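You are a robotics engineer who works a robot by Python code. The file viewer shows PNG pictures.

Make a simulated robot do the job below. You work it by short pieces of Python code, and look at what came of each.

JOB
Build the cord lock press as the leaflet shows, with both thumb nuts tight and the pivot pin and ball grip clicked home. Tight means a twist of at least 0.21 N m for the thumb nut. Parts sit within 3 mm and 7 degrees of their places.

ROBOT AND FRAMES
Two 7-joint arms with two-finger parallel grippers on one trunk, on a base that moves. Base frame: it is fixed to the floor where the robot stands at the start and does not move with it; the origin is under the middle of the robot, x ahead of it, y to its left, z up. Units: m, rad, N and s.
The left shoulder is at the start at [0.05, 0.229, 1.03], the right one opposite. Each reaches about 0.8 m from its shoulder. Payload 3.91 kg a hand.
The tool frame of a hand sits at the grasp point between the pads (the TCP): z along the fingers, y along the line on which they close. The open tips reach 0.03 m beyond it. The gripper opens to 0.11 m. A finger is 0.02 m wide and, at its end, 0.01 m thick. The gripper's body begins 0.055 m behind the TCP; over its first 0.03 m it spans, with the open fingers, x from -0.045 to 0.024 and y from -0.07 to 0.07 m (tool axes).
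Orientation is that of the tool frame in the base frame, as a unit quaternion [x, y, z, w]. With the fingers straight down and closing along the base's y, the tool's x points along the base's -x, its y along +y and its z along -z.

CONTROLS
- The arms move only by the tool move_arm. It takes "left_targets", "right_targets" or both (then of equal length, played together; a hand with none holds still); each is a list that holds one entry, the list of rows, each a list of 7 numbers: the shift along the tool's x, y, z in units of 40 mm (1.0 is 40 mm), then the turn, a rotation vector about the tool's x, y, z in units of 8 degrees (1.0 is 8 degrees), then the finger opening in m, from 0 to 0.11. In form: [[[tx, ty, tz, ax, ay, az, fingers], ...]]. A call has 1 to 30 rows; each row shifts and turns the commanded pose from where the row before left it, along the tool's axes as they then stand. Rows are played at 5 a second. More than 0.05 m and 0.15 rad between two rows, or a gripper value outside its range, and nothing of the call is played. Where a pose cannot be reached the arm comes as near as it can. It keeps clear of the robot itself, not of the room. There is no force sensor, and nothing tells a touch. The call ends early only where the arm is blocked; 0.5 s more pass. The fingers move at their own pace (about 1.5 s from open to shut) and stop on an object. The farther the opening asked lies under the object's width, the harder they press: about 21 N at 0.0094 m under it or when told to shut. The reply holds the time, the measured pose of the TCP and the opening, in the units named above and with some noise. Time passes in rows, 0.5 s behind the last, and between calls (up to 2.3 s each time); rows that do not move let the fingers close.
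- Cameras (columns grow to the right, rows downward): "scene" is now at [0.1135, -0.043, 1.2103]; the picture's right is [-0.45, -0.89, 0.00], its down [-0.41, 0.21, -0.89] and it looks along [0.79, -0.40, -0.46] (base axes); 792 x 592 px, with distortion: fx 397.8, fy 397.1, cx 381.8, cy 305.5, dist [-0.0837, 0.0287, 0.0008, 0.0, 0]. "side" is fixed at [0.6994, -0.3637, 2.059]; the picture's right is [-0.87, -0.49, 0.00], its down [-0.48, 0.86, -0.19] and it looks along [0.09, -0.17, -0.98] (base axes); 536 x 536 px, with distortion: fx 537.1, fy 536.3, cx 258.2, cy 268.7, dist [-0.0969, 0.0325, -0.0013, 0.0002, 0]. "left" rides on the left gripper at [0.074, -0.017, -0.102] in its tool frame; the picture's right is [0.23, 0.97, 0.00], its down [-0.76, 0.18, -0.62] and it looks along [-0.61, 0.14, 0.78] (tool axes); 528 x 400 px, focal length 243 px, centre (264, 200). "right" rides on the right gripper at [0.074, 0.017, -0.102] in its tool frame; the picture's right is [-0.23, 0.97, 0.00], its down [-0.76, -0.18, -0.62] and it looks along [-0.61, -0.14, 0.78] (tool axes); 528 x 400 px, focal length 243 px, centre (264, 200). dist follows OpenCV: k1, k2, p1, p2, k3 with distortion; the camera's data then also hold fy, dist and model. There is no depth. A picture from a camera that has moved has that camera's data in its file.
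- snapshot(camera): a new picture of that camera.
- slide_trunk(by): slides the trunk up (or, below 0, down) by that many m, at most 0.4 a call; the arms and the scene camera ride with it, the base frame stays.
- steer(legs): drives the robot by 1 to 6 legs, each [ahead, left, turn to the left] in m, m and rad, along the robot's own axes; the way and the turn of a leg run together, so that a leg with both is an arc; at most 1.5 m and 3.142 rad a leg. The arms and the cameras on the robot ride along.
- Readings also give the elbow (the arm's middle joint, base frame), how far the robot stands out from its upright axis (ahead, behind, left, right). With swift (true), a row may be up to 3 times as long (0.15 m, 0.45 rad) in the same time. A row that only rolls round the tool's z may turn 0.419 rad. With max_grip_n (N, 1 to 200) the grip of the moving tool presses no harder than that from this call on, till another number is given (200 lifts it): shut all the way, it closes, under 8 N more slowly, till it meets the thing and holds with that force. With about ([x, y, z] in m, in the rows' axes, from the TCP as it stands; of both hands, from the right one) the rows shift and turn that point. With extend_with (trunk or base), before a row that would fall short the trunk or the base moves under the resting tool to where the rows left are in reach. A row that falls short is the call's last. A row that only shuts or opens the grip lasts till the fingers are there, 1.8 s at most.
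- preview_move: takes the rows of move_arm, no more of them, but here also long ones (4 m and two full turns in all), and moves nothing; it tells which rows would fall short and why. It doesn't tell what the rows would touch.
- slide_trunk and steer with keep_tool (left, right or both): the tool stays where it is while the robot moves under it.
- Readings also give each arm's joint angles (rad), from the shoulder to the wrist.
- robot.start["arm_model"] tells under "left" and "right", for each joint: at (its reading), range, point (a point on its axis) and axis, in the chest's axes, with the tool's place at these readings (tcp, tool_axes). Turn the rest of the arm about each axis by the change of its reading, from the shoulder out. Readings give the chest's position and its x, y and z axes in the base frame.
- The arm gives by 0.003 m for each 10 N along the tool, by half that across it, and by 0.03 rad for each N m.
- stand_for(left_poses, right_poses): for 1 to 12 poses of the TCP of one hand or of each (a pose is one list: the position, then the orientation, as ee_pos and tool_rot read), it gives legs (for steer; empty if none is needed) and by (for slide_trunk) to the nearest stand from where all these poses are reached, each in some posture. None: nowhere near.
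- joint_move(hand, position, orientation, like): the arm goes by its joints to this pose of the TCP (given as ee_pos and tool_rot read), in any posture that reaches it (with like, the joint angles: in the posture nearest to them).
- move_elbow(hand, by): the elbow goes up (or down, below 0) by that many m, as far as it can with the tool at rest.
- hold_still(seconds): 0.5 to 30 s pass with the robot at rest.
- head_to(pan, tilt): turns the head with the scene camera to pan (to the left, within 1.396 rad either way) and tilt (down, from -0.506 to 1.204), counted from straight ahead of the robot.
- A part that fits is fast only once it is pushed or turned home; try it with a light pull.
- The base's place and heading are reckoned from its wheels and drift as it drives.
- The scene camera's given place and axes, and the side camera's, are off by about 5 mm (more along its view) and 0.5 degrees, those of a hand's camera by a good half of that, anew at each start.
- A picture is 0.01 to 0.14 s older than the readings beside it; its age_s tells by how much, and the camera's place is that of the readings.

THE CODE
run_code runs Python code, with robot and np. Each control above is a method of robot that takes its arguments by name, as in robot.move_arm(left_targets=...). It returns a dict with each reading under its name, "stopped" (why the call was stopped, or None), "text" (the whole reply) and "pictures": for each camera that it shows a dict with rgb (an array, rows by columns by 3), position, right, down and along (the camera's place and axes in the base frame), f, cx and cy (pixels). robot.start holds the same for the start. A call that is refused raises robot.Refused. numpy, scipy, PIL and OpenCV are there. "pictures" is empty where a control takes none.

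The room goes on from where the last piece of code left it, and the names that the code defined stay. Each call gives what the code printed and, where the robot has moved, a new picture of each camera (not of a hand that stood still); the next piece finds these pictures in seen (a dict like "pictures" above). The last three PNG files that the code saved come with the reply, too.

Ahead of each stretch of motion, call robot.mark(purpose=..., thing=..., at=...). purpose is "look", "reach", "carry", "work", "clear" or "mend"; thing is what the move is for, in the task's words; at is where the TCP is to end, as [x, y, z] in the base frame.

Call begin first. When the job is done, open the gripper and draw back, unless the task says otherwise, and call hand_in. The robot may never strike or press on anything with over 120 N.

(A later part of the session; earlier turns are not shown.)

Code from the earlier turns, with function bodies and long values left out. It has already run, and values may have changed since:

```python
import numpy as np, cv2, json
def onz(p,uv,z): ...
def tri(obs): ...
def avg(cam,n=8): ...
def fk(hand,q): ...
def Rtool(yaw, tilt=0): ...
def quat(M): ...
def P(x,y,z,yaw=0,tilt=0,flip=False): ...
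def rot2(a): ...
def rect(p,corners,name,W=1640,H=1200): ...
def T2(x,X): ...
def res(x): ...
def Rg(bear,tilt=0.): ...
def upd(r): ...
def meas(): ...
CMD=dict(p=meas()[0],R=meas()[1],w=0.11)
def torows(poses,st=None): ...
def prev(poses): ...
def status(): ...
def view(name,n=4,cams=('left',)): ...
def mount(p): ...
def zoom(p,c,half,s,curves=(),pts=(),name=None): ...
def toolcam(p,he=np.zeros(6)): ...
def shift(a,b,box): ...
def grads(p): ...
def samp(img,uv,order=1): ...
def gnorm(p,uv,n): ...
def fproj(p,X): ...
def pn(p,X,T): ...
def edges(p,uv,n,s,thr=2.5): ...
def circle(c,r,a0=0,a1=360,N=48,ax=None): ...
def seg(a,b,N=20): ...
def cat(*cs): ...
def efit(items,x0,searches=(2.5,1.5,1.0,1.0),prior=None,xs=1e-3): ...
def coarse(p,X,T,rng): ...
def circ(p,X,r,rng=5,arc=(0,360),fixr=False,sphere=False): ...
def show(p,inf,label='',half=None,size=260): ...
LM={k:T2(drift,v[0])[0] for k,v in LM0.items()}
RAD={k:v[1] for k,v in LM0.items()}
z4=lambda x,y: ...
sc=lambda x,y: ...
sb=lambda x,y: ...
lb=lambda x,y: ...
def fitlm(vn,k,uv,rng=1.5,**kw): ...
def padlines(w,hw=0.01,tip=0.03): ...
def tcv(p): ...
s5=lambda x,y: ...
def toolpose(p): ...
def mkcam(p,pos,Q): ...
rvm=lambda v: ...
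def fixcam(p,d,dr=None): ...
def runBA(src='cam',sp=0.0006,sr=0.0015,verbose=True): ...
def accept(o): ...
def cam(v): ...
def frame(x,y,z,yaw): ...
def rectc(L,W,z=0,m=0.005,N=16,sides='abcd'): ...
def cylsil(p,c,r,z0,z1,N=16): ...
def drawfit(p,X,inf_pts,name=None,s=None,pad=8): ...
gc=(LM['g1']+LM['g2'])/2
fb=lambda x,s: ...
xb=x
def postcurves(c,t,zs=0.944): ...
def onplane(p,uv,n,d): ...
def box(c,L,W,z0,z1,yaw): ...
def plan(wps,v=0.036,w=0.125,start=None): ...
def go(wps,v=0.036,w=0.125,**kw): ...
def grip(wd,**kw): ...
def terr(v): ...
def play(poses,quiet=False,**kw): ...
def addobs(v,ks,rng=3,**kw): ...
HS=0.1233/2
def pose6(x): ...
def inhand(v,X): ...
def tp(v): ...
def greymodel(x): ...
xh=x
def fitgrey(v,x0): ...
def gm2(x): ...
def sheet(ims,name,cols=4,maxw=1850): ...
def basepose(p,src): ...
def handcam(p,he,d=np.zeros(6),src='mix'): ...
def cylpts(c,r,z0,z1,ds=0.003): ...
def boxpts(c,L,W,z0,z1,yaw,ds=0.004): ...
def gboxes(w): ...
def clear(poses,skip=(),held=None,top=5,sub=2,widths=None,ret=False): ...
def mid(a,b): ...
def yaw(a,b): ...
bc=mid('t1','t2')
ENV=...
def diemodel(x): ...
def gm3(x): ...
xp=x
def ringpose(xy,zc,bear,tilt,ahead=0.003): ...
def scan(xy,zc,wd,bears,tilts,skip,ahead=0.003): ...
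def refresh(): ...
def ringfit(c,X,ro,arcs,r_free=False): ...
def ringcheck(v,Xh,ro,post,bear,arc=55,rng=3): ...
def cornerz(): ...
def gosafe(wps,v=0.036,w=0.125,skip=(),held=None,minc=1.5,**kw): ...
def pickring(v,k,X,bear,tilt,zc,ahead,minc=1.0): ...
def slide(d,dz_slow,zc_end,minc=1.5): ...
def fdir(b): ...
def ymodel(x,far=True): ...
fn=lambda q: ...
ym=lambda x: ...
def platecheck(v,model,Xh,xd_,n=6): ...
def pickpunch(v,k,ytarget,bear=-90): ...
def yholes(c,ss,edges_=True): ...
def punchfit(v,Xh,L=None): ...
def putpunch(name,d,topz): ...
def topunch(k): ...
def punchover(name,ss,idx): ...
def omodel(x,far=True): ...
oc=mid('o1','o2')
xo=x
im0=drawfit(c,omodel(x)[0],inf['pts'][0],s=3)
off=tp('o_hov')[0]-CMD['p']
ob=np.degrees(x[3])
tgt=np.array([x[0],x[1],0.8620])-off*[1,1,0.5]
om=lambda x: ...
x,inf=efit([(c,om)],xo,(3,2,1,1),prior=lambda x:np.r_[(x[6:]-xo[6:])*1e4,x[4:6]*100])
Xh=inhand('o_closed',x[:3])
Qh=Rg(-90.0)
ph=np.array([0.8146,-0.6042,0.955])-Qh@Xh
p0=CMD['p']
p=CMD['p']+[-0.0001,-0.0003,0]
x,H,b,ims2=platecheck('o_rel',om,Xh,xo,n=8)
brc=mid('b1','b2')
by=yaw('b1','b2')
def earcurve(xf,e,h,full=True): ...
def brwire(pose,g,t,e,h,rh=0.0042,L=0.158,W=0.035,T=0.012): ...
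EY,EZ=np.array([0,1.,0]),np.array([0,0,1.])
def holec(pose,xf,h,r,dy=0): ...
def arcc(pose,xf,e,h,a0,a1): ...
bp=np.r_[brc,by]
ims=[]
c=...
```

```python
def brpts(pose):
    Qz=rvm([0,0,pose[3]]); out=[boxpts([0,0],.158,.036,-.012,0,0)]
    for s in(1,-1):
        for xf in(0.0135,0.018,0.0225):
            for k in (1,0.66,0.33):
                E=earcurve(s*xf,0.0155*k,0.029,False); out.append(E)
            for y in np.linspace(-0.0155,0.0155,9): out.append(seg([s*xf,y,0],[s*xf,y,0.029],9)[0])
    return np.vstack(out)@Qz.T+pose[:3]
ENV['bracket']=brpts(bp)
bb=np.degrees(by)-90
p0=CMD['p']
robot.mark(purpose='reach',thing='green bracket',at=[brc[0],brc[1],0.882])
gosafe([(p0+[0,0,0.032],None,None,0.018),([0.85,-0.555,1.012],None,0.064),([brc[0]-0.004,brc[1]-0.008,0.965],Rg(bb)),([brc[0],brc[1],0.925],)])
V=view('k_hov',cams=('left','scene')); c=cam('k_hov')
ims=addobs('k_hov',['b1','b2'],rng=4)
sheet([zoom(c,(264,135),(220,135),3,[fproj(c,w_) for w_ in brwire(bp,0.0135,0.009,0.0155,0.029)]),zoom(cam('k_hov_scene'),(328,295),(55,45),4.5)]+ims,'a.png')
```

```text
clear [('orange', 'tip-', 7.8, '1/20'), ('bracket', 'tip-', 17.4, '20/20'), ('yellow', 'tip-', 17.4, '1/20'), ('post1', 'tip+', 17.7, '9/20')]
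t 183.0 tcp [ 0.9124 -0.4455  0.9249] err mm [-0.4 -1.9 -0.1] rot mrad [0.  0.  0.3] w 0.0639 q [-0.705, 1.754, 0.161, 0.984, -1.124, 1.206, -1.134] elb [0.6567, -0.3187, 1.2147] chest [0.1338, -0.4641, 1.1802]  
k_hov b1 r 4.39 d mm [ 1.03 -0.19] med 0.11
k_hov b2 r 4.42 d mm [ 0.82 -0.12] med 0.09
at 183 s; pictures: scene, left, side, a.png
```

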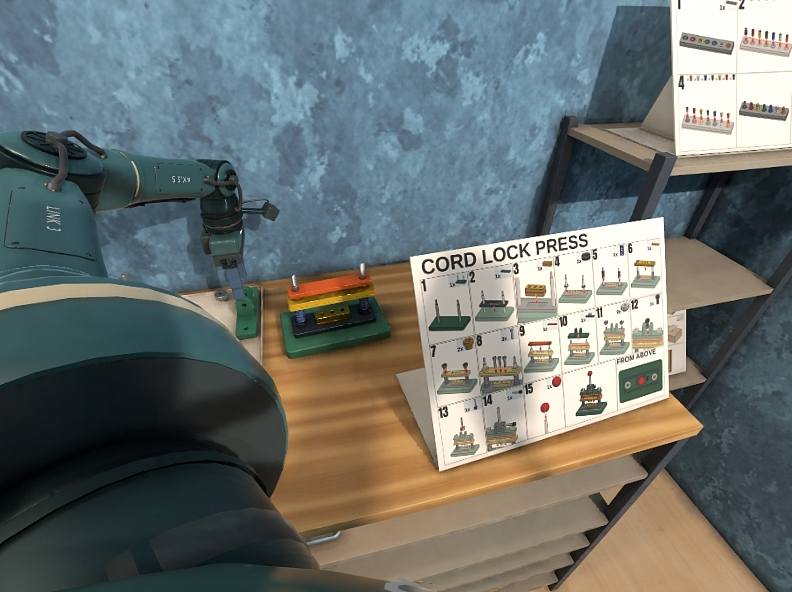

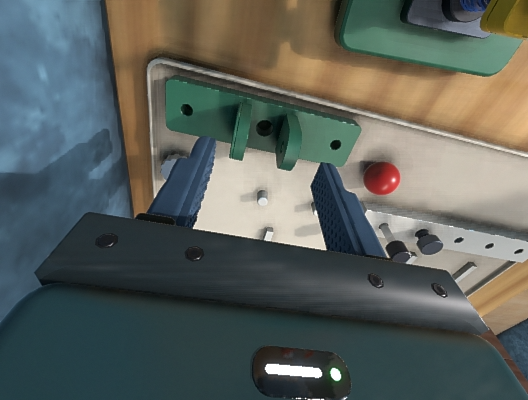

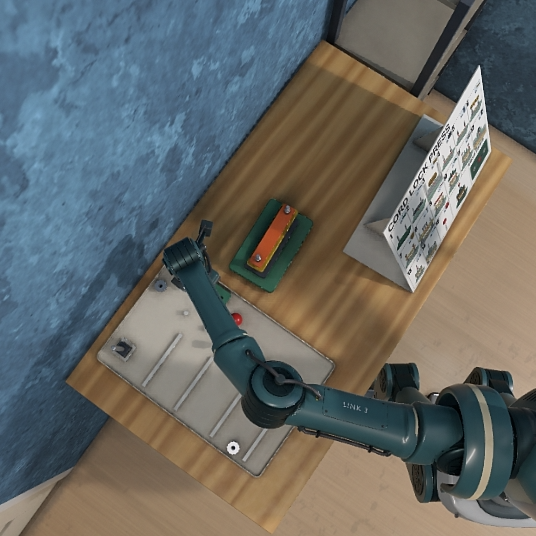

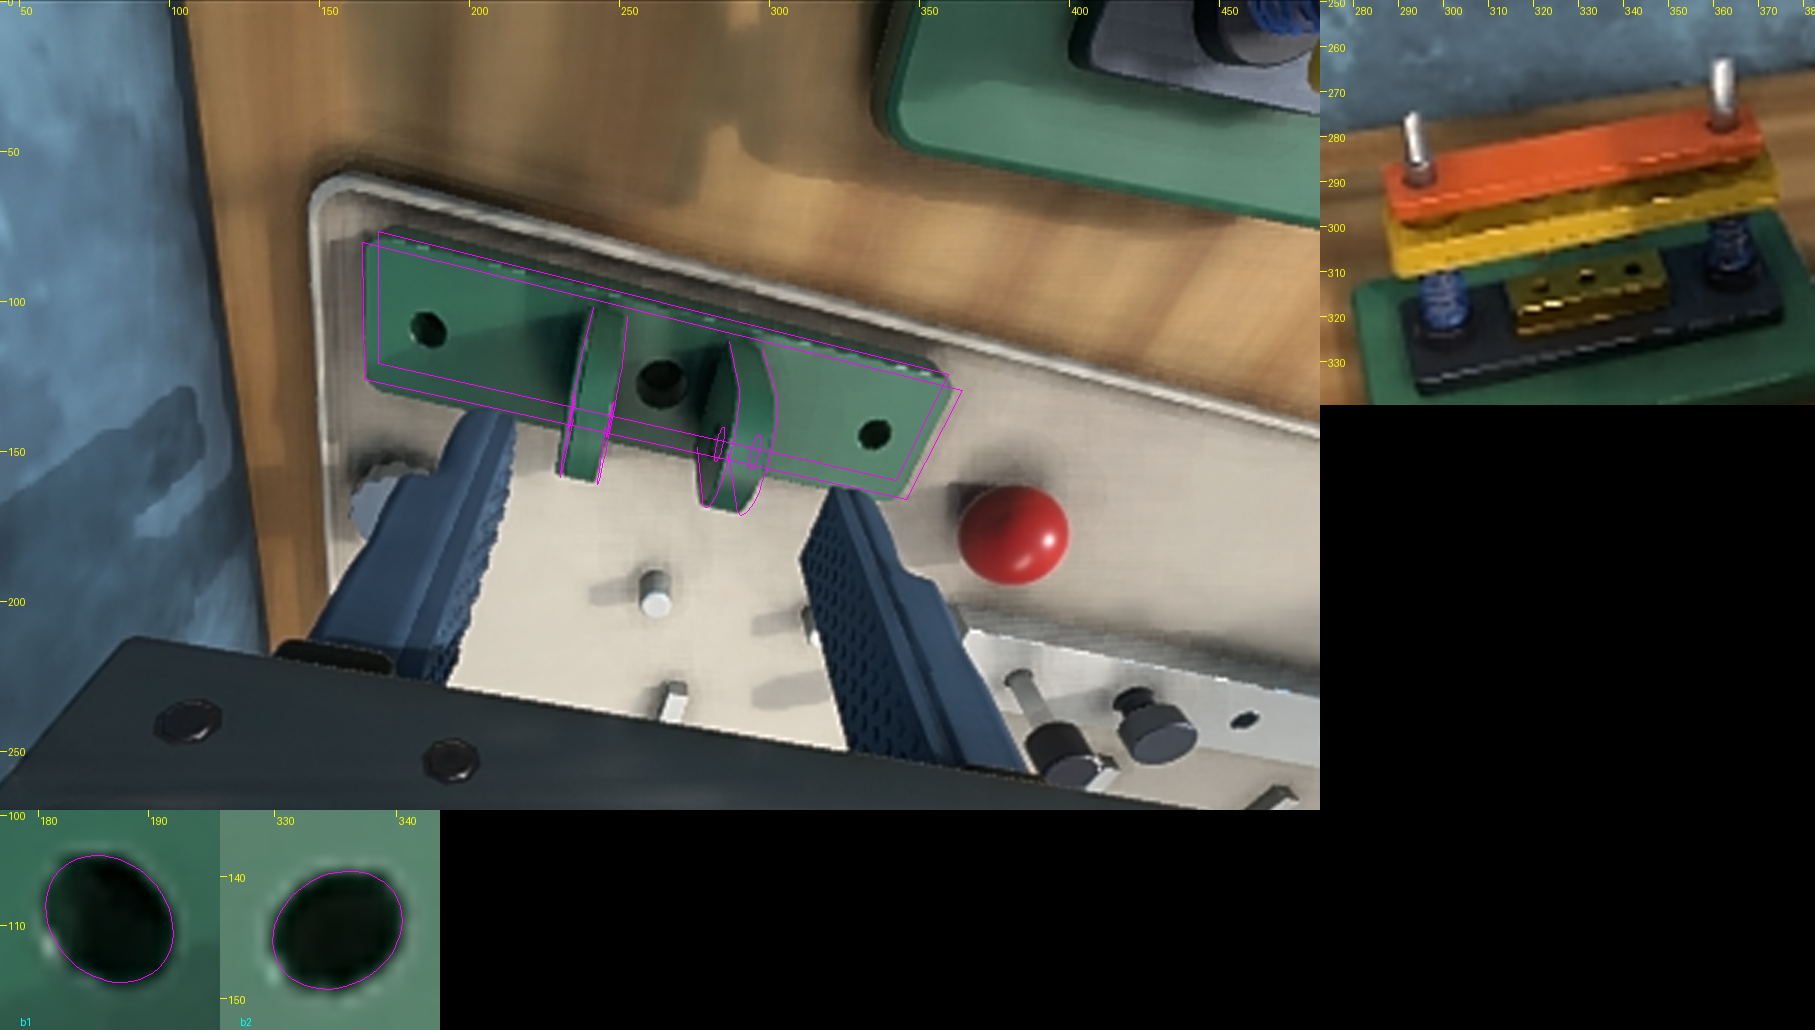

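```python
import inspect
accept(runBA('mix',sp=0.0007,sr=0.002,verbose=False))
for k in ('b1','b2','b3','t1','t2','nutN','nutF','plg','pin','ball','levtop'): print(k,np.round(LM[k],4))
print(mid('b1','b2'),np.degrees(yaw('b1','b2')),bp)
print('tp',tp('k_hov')[0]-CMD['p'])
c=cam('k_hov')
bp=np.r_[mid('b1','b2')[:2],0.836,bp[3]]
zoom(c,(264,200),(264,200),3,curves=[fproj(c,w_) for w_ in brwire(bp,0.0135,0.009,0.0155,0.029)],name='a.png')
```

```text
b1 [ 0.9745 -0.4489  0.8358]
b2 [ 0.8513 -0.4385  0.836 ]
b3 [ 0.9133 -0.4438  0.8358]
t1 [ 0.8148 -0.5434  0.9627]
t2 [ 0.8152 -0.6666  0.9628]
nutN [ 0.6539 -0.1664  0.8366]
nutF [ 0.9858 -0.3903  0.8366]
plg [ 0.7221 -0.3522  0.8596]
pin [ 0.7687 -0.3559  0.8797]
ball [ 0.7974 -0.4122  0.835 ]
levtop [ 0.9799 -0.2228  0.9234]
[ 0.9129 -0.4437  0.8359] -4.810889479916065 [ 0.9128 -0.4436  0.8359 -0.0837]
tp [-0.0009 -0.0002 -0.0009]
at 183 s; pictures: a.png
```

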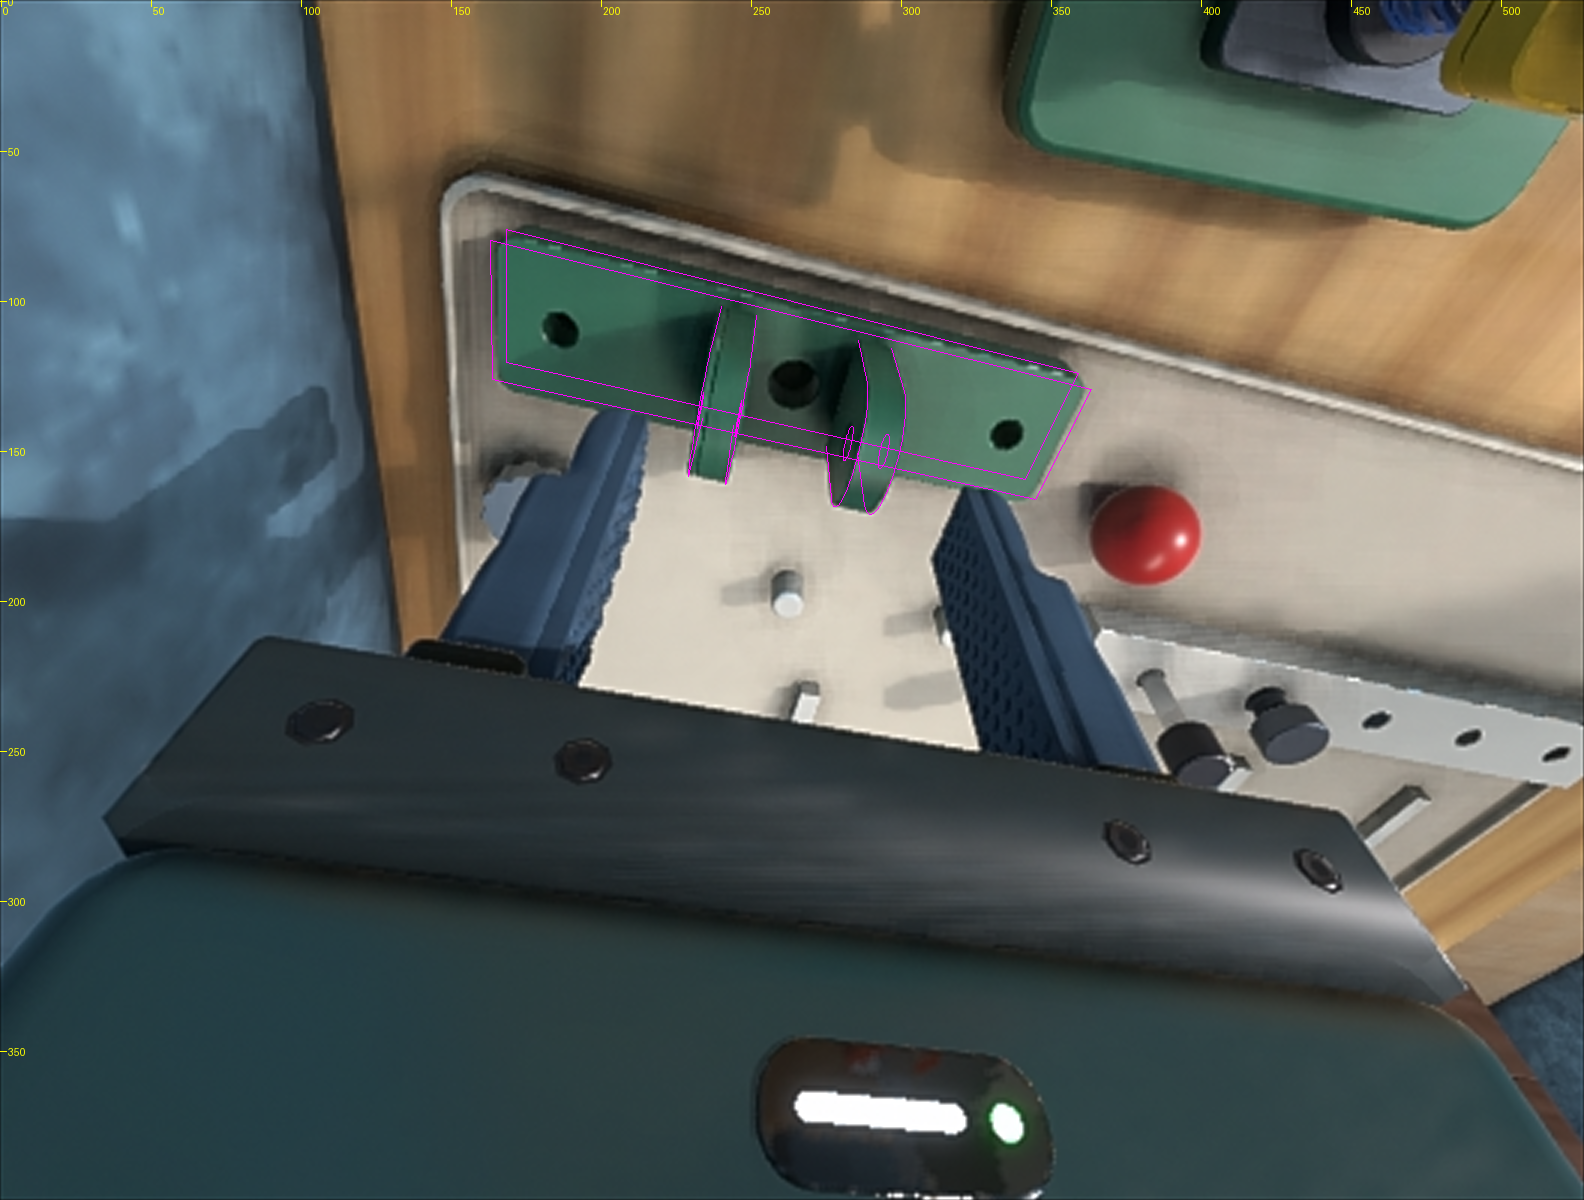

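```python
off=tp('k_hov')[0]-CMD['p']
P=np.r_[mid('b1','b2')[:2],0.880]-off*[1,1,0]
robot.mark(purpose='reach',thing='green bracket',at=P.tolist())
gosafe([(P,Rg(-94.8),None,0.025)],skip=())
grip(0.0)
view('k_in',4,cams=('left',))
c=cam('k_in'); print('tp',tp('k_in')[0],tp('k_in')[0]-CMD['p'])
ims=[]
for k in('b1','b2','b3'):
    inf=circ(c,LM[k],RAD[k],rng=4); print(k,inf['X'],inf['r'],inf['med'],'inhand',inhand('k_in',inf['X'])); ims.append(show(c,inf,k,size=300))
sheet(ims,'b.png')
zoom(c,(264,200),(264,200),3,curves=[fproj(c,w_) for w_ in brwire(bp,0.0135,0.009,0.0155,0.029)],name='a.png')
```

```text
clear [('bracket', 'tip+', 8.5, '8/8'), ('rim', 'tip+', 26.7, '8/8'), ('floor', 'tip+', 28.0, '8/8'), ('nutF', 'tip-', 42.5, '8/8')]
t 184.1 tcp [ 0.9142 -0.4458  0.8797] err mm [ 0.4 -2.3 -0.3] rot mrad [0. 0. 6.] w 0.0639 q [-1.045, 1.817, 0.265, 0.915, -0.922, 1.065, -1.21] elb [0.6628, -0.3445, 1.2057] chest [0.1338, -0.4642, 1.1802]  
t 185.3 tcp [ 0.9139 -0.4458  0.8796] err mm [ 0.1 -2.3 -0.4] rot mrad [ 0.1  2.8 -2.5] w 0.0458 q [-1.044, 1.815, 0.265, 0.916, -0.923, 1.065, -1.216] elb [0.6628, -0.3445, 1.2057] chest [0.1338, -0.4642, 1.1802]  
tp [ 0.9134 -0.4448  0.8792] [-0.0004 -0.0014 -0.0008]
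b1 [ 0.9748 -0.4484  0.8358] 0.00446749528923077 0.15681262994430767 inhand [-0.0018 -0.0615  0.0433]
b2 [ 0.8517 -0.4381  0.836 ] 0.004512579690326928 0.16239810233919966 inhand [-0.0013  0.062   0.0433]
b3 [ 0.9132 -0.4431  0.8358] 0.006745174146784515 0.13850586126365064 inhand [-0.0017  0.0003  0.0434]
at 185 s; pictures: scene, left, side, b.png, a.png
```

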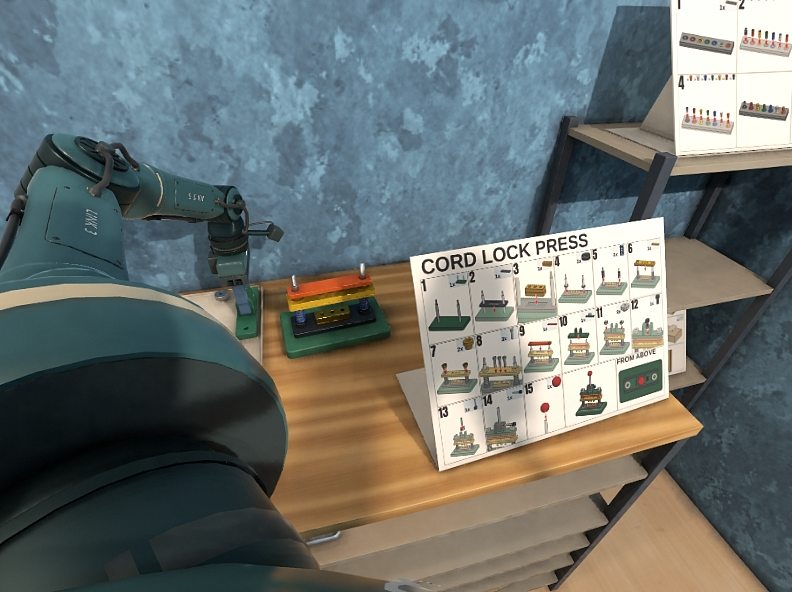

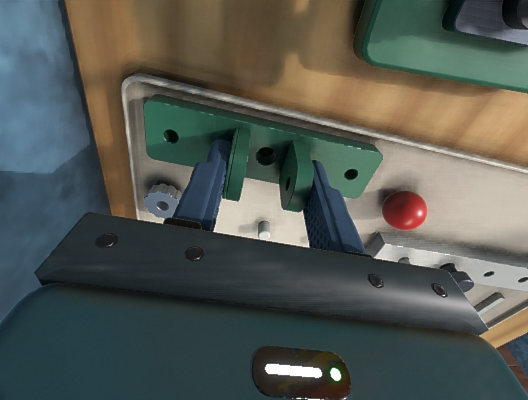

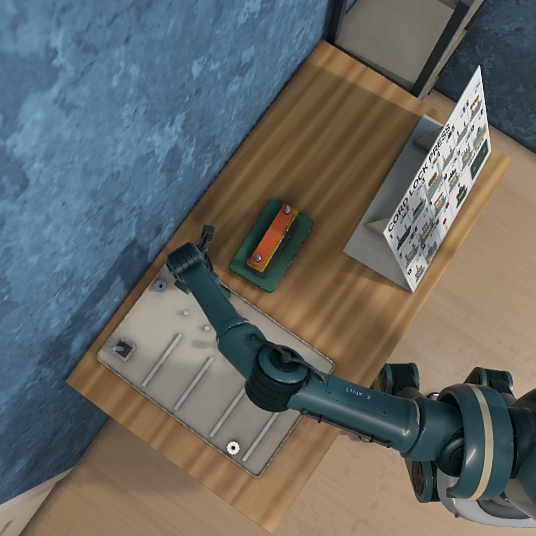

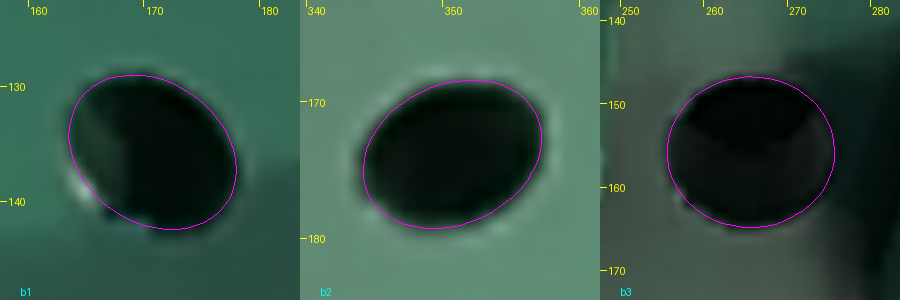

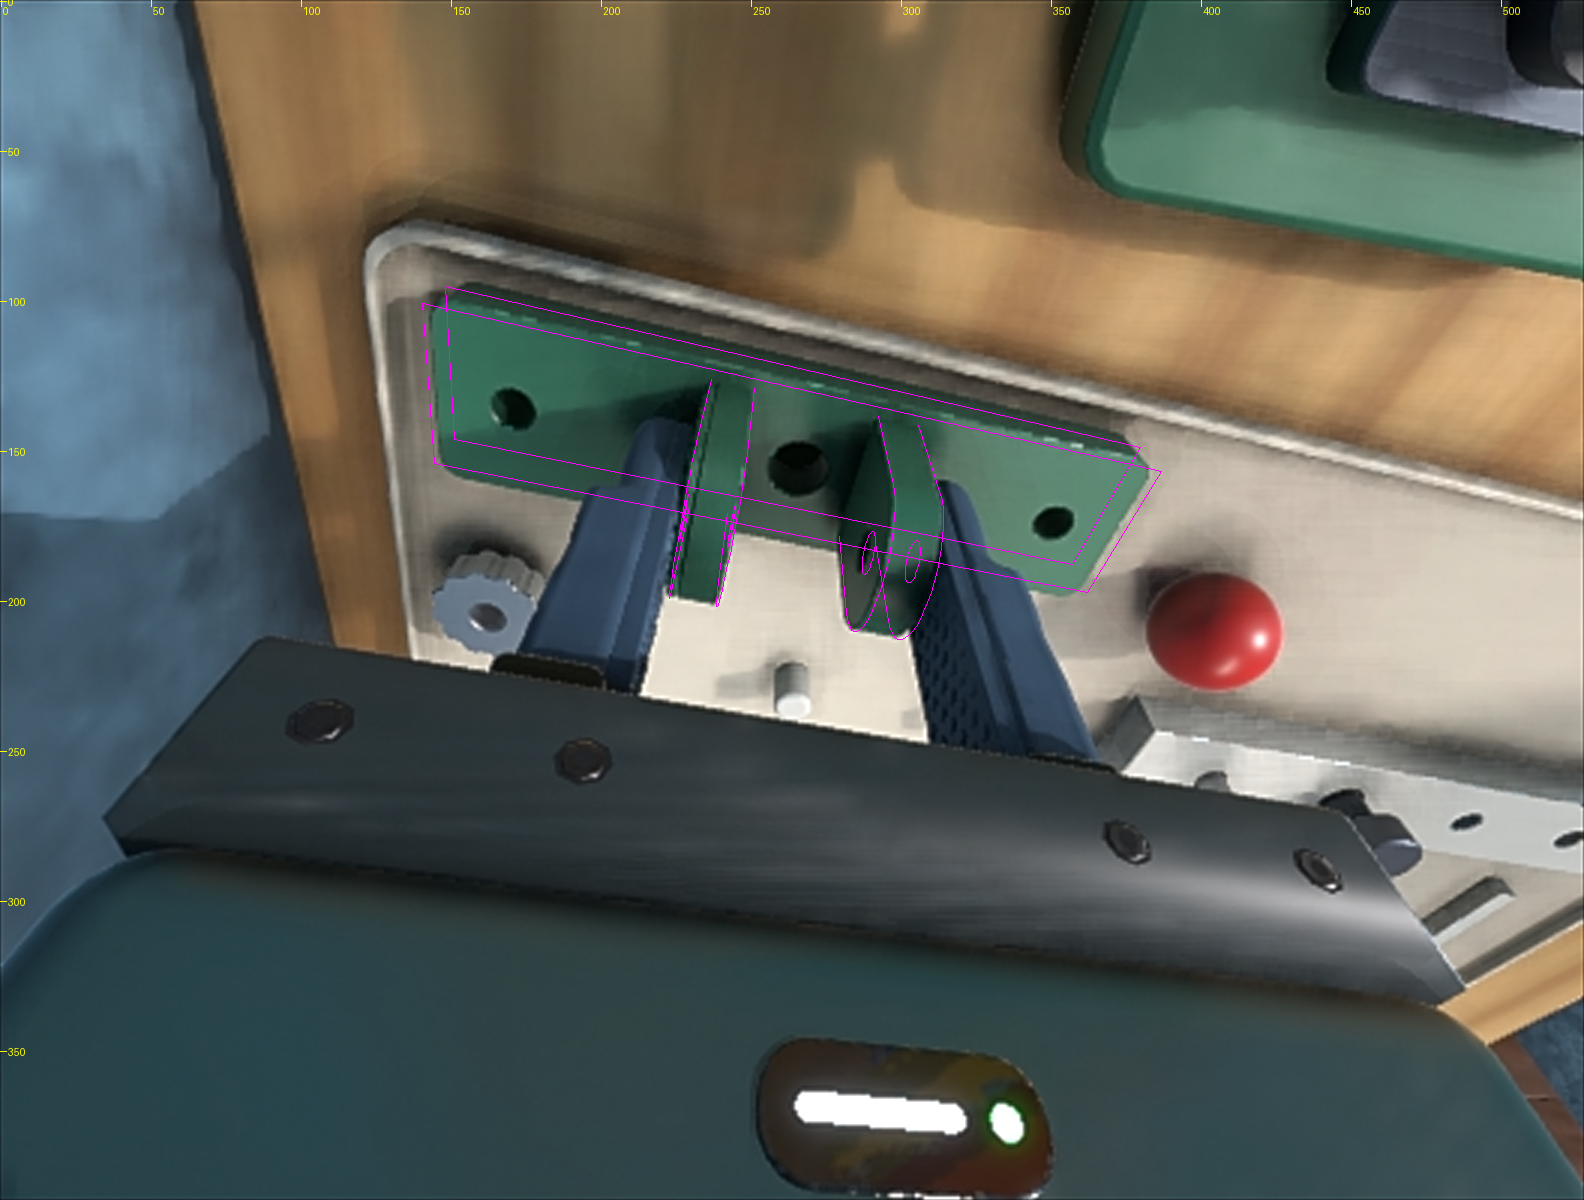

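```python
del ENV['bracket']
Hh=np.array([[-0.0018,-0.0615,0.0433],[-0.0013,0.062,0.0433]])
ya=np.degrees(np.arctan2(*(LM['t1']-LM['t2'])[[1,0]]))
print(ya)
# hole axis in hand: direction from +y hole to -y hole ; tool -y = base +y at bearing 0
dh=Hh[0]-Hh[1]; Q0=Rg(0); dw=Q0@dh; bear=ya-np.degrees(np.arctan2(dw[1],dw[0])); print('bear',bear)
Q=Rg(bear); C0=(LM['t1']+LM['t2'])/2
Pf=np.r_[(C0-Q@Hh.mean(0))[:2],0.997]; print(Pf)
robot.mark(purpose='carry',thing='green bracket',at=Pf.tolist())
p0=CMD['p'].copy()
held=([-0.02,-0.08,0.03],[0.017,0.08,0.0555])
gosafe([(p0+[0,0,0.03],None,None,0.025),(p0+[-0.015,-0.02,0.13],Rg(-65)),(np.r_[Pf[:2]+[0.012,0.025],1.075],Rg(-12)),(np.r_[Pf[:2],1.072],Q)],held=held)
view('k_up',6,cams=('left','scene'))
c=cam('k_up'); t,Qt=tp('k_up'); print('tp',t,t-CMD['p'])
zoom(c,(264,170),(200,130),4,pts=fproj(c,np.array([LM['t1'],LM['t2'],t+Qt@Hh[0],t+Qt@Hh[1]])),name='a.png')
```

```text
90.14615525702892
bear -0.08581019426928549
[ 0.8166 -0.6048  0.997 ]
clear [('rim', 'held', 8.9, '1/32'), ('post1', 'held', 17.8, '15/32'), ('ball', 'held', 24.0, '3/32'), ('nutF', 'held', 24.5, '1/32')]
t 189.5 tcp [ 0.8166 -0.6067  1.0704] err mm [ 0.  -1.9 -1.6] rot mrad [ 0.   4.  -6.5] w 0.0458 q [-0.466, 2.119, 0.131, 1.339, -0.99, 1.342, 0.967] elb [0.6384, -0.3718, 1.3192] chest [0.1343, -0.4645, 1.182]  
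tp [ 0.8166 -0.606   1.0705] [ 0.0001 -0.0012 -0.0015]
at 189 s; pictures: scene, left, side, a.png
```

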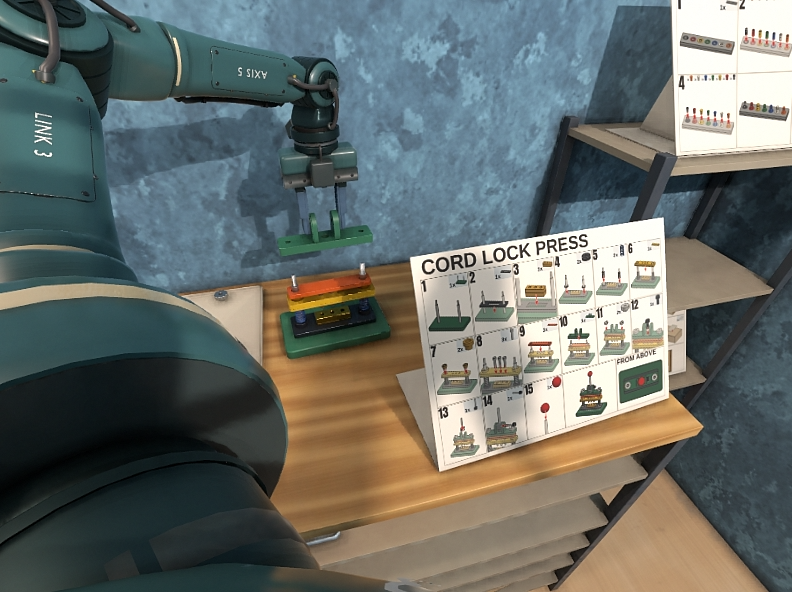

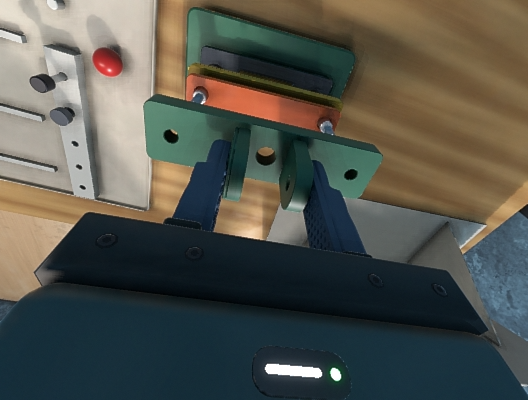

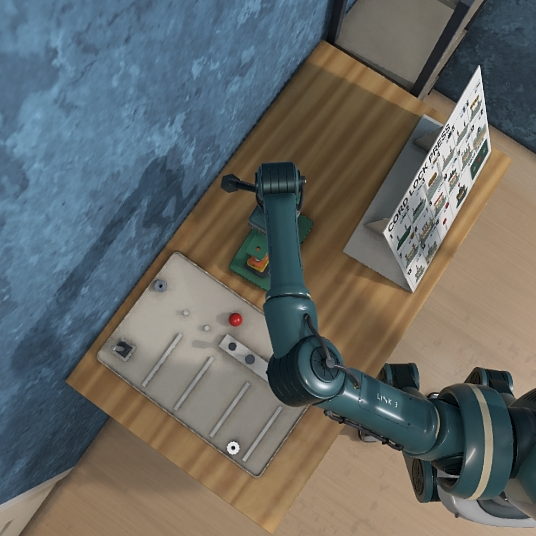

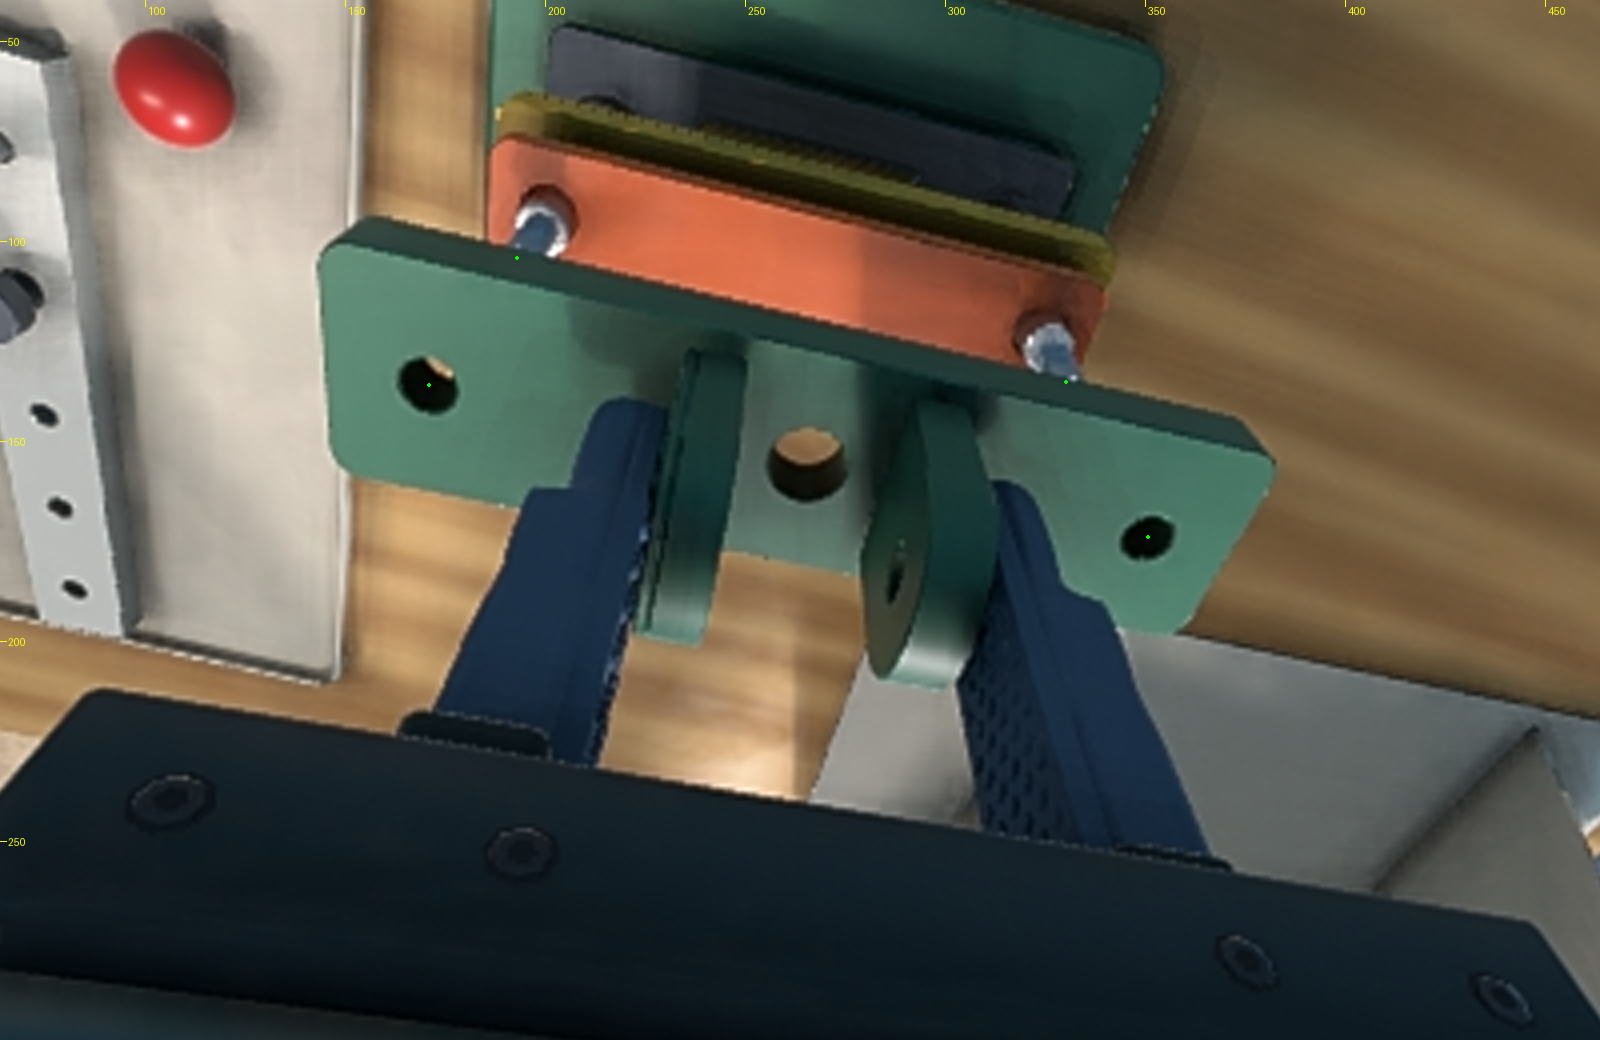

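```python
c=cam('k_up'); t,Qt=tp('k_up')
ims=[]
for k in('t1','t2'):
    X=LM[k]
    cv=[(fproj(c,circle([X[0],X[1],z],r,0,367.5,49)[0]),col) for z,r,col in((0.941,0.006,(255,0,255)),(0.932,0.006,(0,255,255)),(0.932,0.0075,(255,255,0)),(0.9627,0.004,(0,255,0)),(0.941,0.004,(0,255,0)))]
    ims.append(zoom(c,fproj(c,np.r_[X[:2],0.941])[0],20,16,cv)); ims.append(zoom(c,fproj(c,np.r_[X[:2],0.941])[0],20,16))
sheet(ims,'a.png',cols=2)
for h in Hh:
    inf=circ(c,t+Qt@h,0.0045,rng=3,fixr=True); print(inf['X'],inhand('k_up',inf['X']),inf['med'])
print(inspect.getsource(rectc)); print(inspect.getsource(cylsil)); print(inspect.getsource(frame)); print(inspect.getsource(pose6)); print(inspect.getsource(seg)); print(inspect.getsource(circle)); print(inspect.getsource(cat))
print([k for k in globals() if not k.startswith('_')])
```

```text
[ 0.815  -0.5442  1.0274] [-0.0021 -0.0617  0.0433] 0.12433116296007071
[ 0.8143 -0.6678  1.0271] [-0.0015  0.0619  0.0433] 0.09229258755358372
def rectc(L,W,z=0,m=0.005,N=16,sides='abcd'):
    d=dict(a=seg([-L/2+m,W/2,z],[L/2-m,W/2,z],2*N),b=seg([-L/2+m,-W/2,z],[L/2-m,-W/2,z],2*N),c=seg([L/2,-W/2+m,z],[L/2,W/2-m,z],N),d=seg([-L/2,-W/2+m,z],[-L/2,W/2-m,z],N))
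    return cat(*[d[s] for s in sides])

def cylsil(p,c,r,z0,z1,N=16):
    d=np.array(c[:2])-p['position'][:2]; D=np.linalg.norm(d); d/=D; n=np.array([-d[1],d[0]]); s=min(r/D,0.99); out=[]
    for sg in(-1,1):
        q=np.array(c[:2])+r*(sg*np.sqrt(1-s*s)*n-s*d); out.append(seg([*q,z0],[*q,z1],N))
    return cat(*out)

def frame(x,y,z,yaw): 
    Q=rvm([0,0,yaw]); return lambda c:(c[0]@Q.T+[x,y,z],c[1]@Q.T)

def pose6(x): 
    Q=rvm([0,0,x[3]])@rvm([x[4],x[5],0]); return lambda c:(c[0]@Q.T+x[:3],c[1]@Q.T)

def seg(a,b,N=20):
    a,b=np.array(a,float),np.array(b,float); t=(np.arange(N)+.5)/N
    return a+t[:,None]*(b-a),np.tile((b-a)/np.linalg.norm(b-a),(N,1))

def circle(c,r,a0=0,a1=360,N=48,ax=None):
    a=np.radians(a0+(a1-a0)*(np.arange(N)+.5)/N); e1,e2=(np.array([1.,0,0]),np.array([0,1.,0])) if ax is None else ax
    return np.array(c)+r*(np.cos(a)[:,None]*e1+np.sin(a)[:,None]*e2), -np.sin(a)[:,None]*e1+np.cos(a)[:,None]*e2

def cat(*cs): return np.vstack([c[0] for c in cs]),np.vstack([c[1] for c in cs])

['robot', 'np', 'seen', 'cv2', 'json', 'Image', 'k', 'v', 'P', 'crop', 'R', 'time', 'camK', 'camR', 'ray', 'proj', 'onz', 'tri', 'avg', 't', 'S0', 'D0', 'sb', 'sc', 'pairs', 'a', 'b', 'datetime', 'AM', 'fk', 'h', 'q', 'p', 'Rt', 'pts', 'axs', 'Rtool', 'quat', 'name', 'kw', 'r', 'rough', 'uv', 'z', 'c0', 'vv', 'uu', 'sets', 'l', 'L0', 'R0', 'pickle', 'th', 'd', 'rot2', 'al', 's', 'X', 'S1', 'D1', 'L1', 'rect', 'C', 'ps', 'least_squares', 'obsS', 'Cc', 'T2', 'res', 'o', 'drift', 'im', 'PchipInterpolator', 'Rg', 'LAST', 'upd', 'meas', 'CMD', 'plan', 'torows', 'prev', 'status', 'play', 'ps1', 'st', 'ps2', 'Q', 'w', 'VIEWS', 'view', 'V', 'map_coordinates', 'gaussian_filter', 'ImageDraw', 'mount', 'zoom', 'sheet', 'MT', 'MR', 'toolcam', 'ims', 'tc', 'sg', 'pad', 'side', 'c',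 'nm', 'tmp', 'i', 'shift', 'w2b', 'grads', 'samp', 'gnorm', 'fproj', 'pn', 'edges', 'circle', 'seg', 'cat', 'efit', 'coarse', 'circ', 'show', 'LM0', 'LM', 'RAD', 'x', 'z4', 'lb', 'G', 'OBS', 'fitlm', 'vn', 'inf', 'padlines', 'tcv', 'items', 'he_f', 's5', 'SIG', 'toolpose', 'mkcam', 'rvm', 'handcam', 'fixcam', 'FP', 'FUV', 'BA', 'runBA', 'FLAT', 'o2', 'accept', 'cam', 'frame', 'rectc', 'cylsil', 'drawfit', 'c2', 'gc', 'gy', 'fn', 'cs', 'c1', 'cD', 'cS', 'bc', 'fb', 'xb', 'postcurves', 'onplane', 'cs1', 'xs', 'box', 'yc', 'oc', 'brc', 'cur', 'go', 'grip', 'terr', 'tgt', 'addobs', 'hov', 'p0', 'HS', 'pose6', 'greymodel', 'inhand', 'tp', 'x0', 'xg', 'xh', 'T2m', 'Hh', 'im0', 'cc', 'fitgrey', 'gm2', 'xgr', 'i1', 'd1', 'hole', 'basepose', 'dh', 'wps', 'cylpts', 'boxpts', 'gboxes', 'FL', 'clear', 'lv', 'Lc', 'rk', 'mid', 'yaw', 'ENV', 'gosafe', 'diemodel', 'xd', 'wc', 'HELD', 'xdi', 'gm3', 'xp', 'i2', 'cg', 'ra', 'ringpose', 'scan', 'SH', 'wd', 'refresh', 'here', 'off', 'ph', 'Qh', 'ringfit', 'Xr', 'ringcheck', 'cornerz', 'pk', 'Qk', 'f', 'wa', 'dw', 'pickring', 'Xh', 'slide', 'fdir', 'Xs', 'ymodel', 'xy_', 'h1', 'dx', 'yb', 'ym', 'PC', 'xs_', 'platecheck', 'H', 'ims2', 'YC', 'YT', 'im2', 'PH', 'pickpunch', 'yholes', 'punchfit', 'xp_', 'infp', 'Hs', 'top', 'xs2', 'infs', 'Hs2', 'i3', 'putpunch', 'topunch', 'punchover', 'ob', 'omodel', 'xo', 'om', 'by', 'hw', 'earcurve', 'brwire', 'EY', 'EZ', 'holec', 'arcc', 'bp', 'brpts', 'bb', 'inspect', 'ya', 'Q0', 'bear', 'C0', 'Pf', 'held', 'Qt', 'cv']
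at 189 s; pictures: a.png
```

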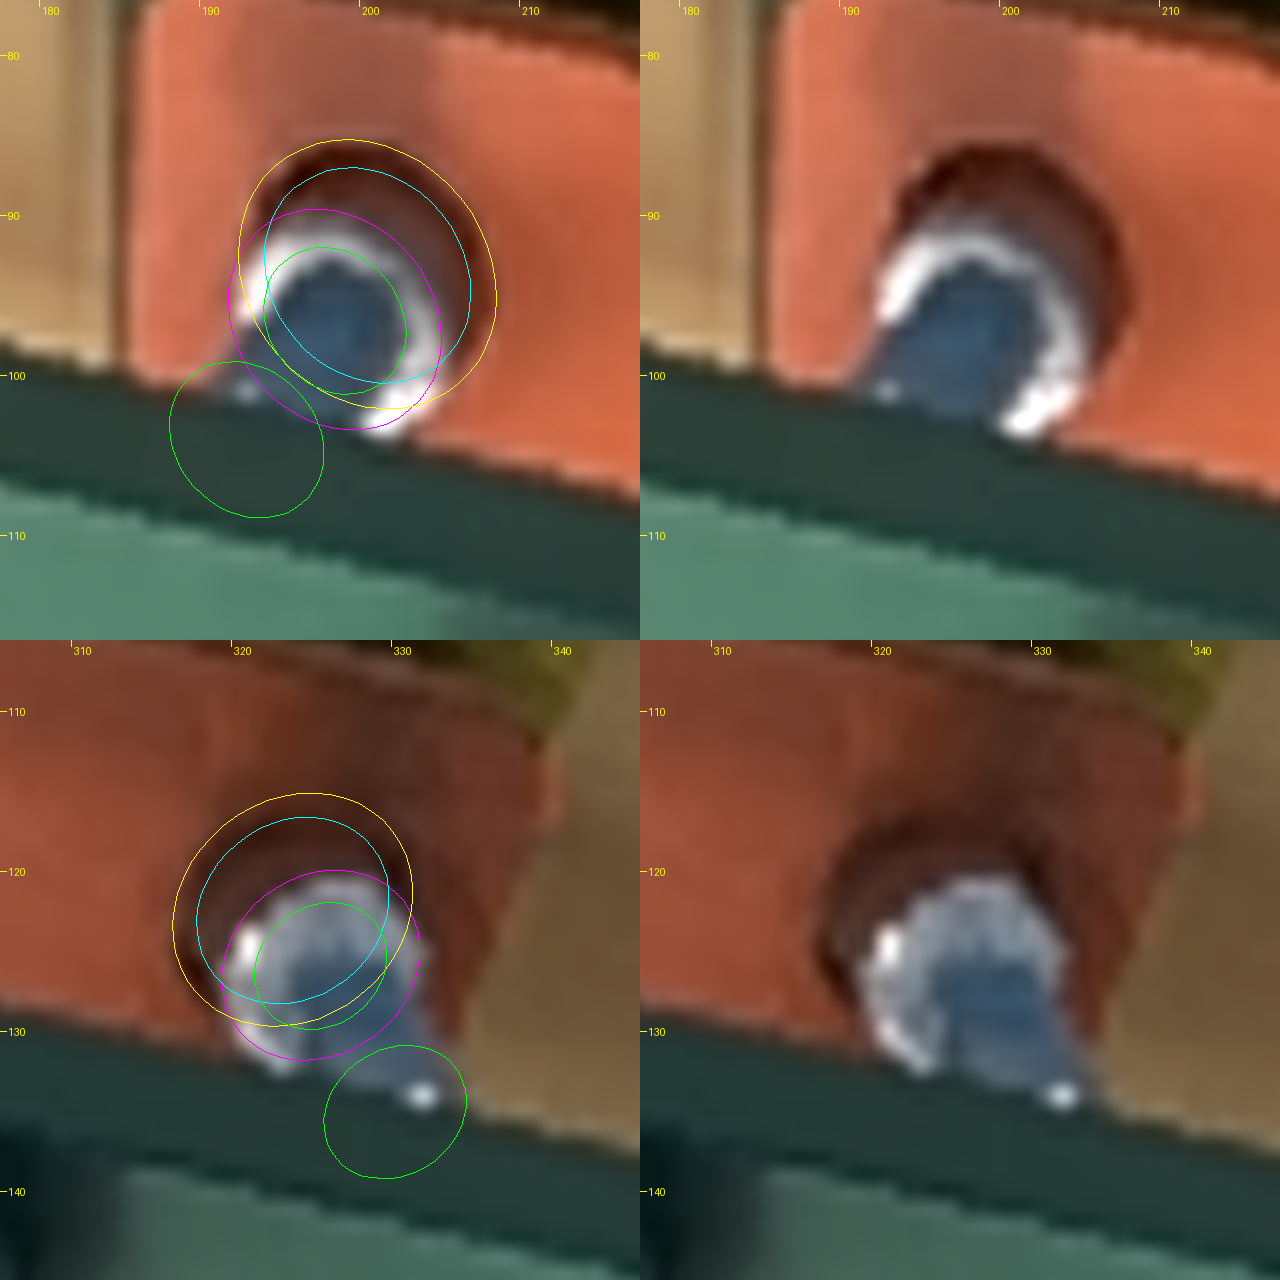

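```python
c=cam('k_up'); t,Qt=tp('k_up')
S_=[]
for k,arc in(('t1',(-100,150)),('t2',(-150,100))):
    inf=circ(c,np.r_[LM[k][:2]-[0.0007,0],0.941],0.0057,rng=1,arc=arc); print(k,inf['X'],inf['r'],inf['med']); S_.append(inf)
    i2=circ(c,np.r_[LM[k][:2]-[0.0007,0],0.932],0.0075,rng=1,arc=(-90,90),fixr=True); print(' orange hole',i2['X'],i2['med'])
print(bc,fb,xb,gc,xp)
print(xo)
sheet([show(c,i,'s',size=400) for i in S_],'a.png')
```

```text
t1 [ 0.8141 -0.5437  0.941 ] 0.005889705257922276 0.12104678633325018
 orange hole [ 0.8145 -0.5434  0.932 ] 0.10255439449971546
t2 [ 0.8148 -0.667   0.941 ] 0.005861291299973518 0.2986844472568111
 orange hole [ 0.8142 -0.6663  0.932 ] 0.19760039803634383
[ 0.8145 -0.6041  0.9623] <function <lambda> at 0x7f02fa0a2340> [ 0.8146 -0.6044  0.8422  1.5712  0.1952  0.1166] [ 0.8435 -0.2814  0.8415] [ 0.8153 -0.6047  0.8502 -1.5736]
[ 0.8705 -0.1915  0.8385 -0.0631  0.     -0.0001  0.1506  0.0297  0.0068]
at 189 s; pictures: a.png
```

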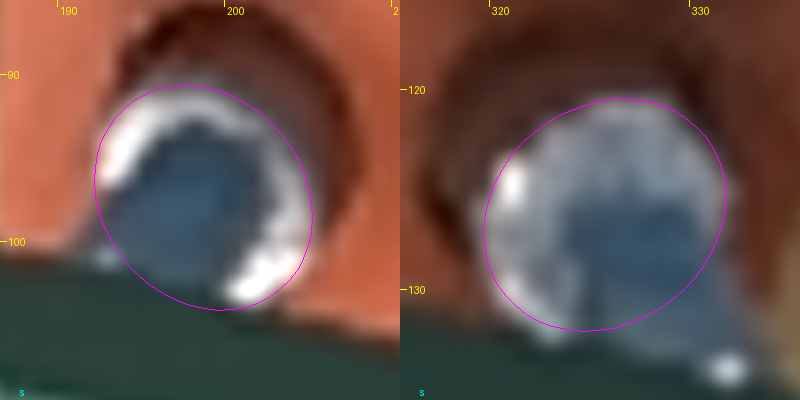

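```python
def refedges(v,curves,s=2.0):
    """snap model curves (X,T) to edges seen in view v, keeping their height"""
    c=cam(v); X,T=curves; uv,n=pn(c,X,T); e,ok,b=edges(c,uv,n,s); ok=ok&(b>3)
    return np.array([onz(c,e_,x_[2]) for e_,x_ in zip(e[ok],X[ok])]),T[ok]
def track(v,ref,searches=(2.5,1.5,1,1),zp=300):
    c=cam(v); C_=np.array([0.815,-0.605,0.9])
    fn=lambda x: frame(*(C_+x[:3]),x[3])((ref[0]-C_,ref[1]))
    x,inf=efit([(c,fn)],[0,0,0,0],searches,prior=lambda x:x[2]*zp)
    return x,inf,fn,(lambda X:frame(*(C_+x[:3]),x[3])((np.atleast_2d(X)-C_,np.atleast_2d(X)))[0])
cx_,cy_=0.8143,-0.6053
cur=cat(seg([cx_+0.0149,cy_-0.068,0.932],[cx_+0.0149,cy_+0.068,0.932],50),circle([cx_,cy_+HS,0.932],0.0075,-45,45,10),circle([cx_,cy_-HS,0.932],0.0075,-45,45,10),
  seg([cx_+xh[7]/2,cy_-0.07,0.8502],[cx_+xh[7]/2,cy_+0.07,0.8502],30),
  seg([cx_+0.008,cy_+0.0753,0.932],[cx_+0.003,cy_+0.0753,0.932],4),
  seg([cx_+0.005,cy_+xh[6]/2,0.8502],[cx_+0.02,cy_+xh[6]/2,0.8502],12),seg([cx_+0.005,cy_-xh[6]/2,0.8502],[cx_+0.02,cy_-xh[6]/2,0.8502],12),
  seg([cx_+0.0,cy_+0.0976,0.8415],[cx_+0.045,cy_+0.0976,0.8415],25),seg([cx_+0.0,cy_-0.0976,0.8415],[cx_+0.045,cy_-0.0976,0.8415],25))
REF=refedges('k_up',cur); print(len(REF[0]),len(cur[0]))
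PO=np.array([[0.8141,-0.5437,0.941],[0.8146,-0.6669,0.941]])
c=cam('k_up'); im1=zoom(c,(264,70),(120,70),6,pts=fproj(c,REF[0]))
go([(np.r_[CMD['p'][:2]+[-0.0003,0.0008],1.0235],Rg(bear+0.45),None,0.02)])
view('k_lo',6,cams=('left','scene'))
x,inf,fn,tr=track('k_lo',REF); print(x,inf['med'],inf['n'])
c=cam('k_lo'); t,Qt=tp('k_lo'); Hh=np.array([[-0.0021,-0.0617,0.0433],[-0.0015,0.0619,0.0433]])
Hw=np.array([t+Qt@h for h in Hh]); print('holes',Hw,'posts',tr(PO),'corr mm',(tr(PO)-Hw)[:,:2]*1e3)
sheet([im1,zoom(c,(264,70),(140,70),6,pts=fproj(c,fn(x)[0]))],'a.png',cols=1)
```

```text
172 178
t 190.6 tcp [ 0.8168 -0.6029  1.022 ] err mm [ 0.5  1.1 -1.5] rot mrad [ 2.   4.  -4.4] w 0.0458 q [-0.546, 2.086, 0.119, 1.374, -1.014, 1.23, 0.988] elb [0.6462, -0.373, 1.3083] chest [0.1342, -0.4645, 1.182]  
[0.0001 0.0002 0.0001 0.0029] 0.16295512513690008 158
holes [[ 0.8137 -0.5423  0.9795]
 [ 0.8144 -0.6659  0.9792]] posts [[ 0.814  -0.5435  0.9411]
 [ 0.8148 -0.6667  0.9411]] corr mm [[ 0.2658 -1.1869]
 [ 0.4109 -0.7858]]
at 191 s; pictures: scene, left, side, a.png
```

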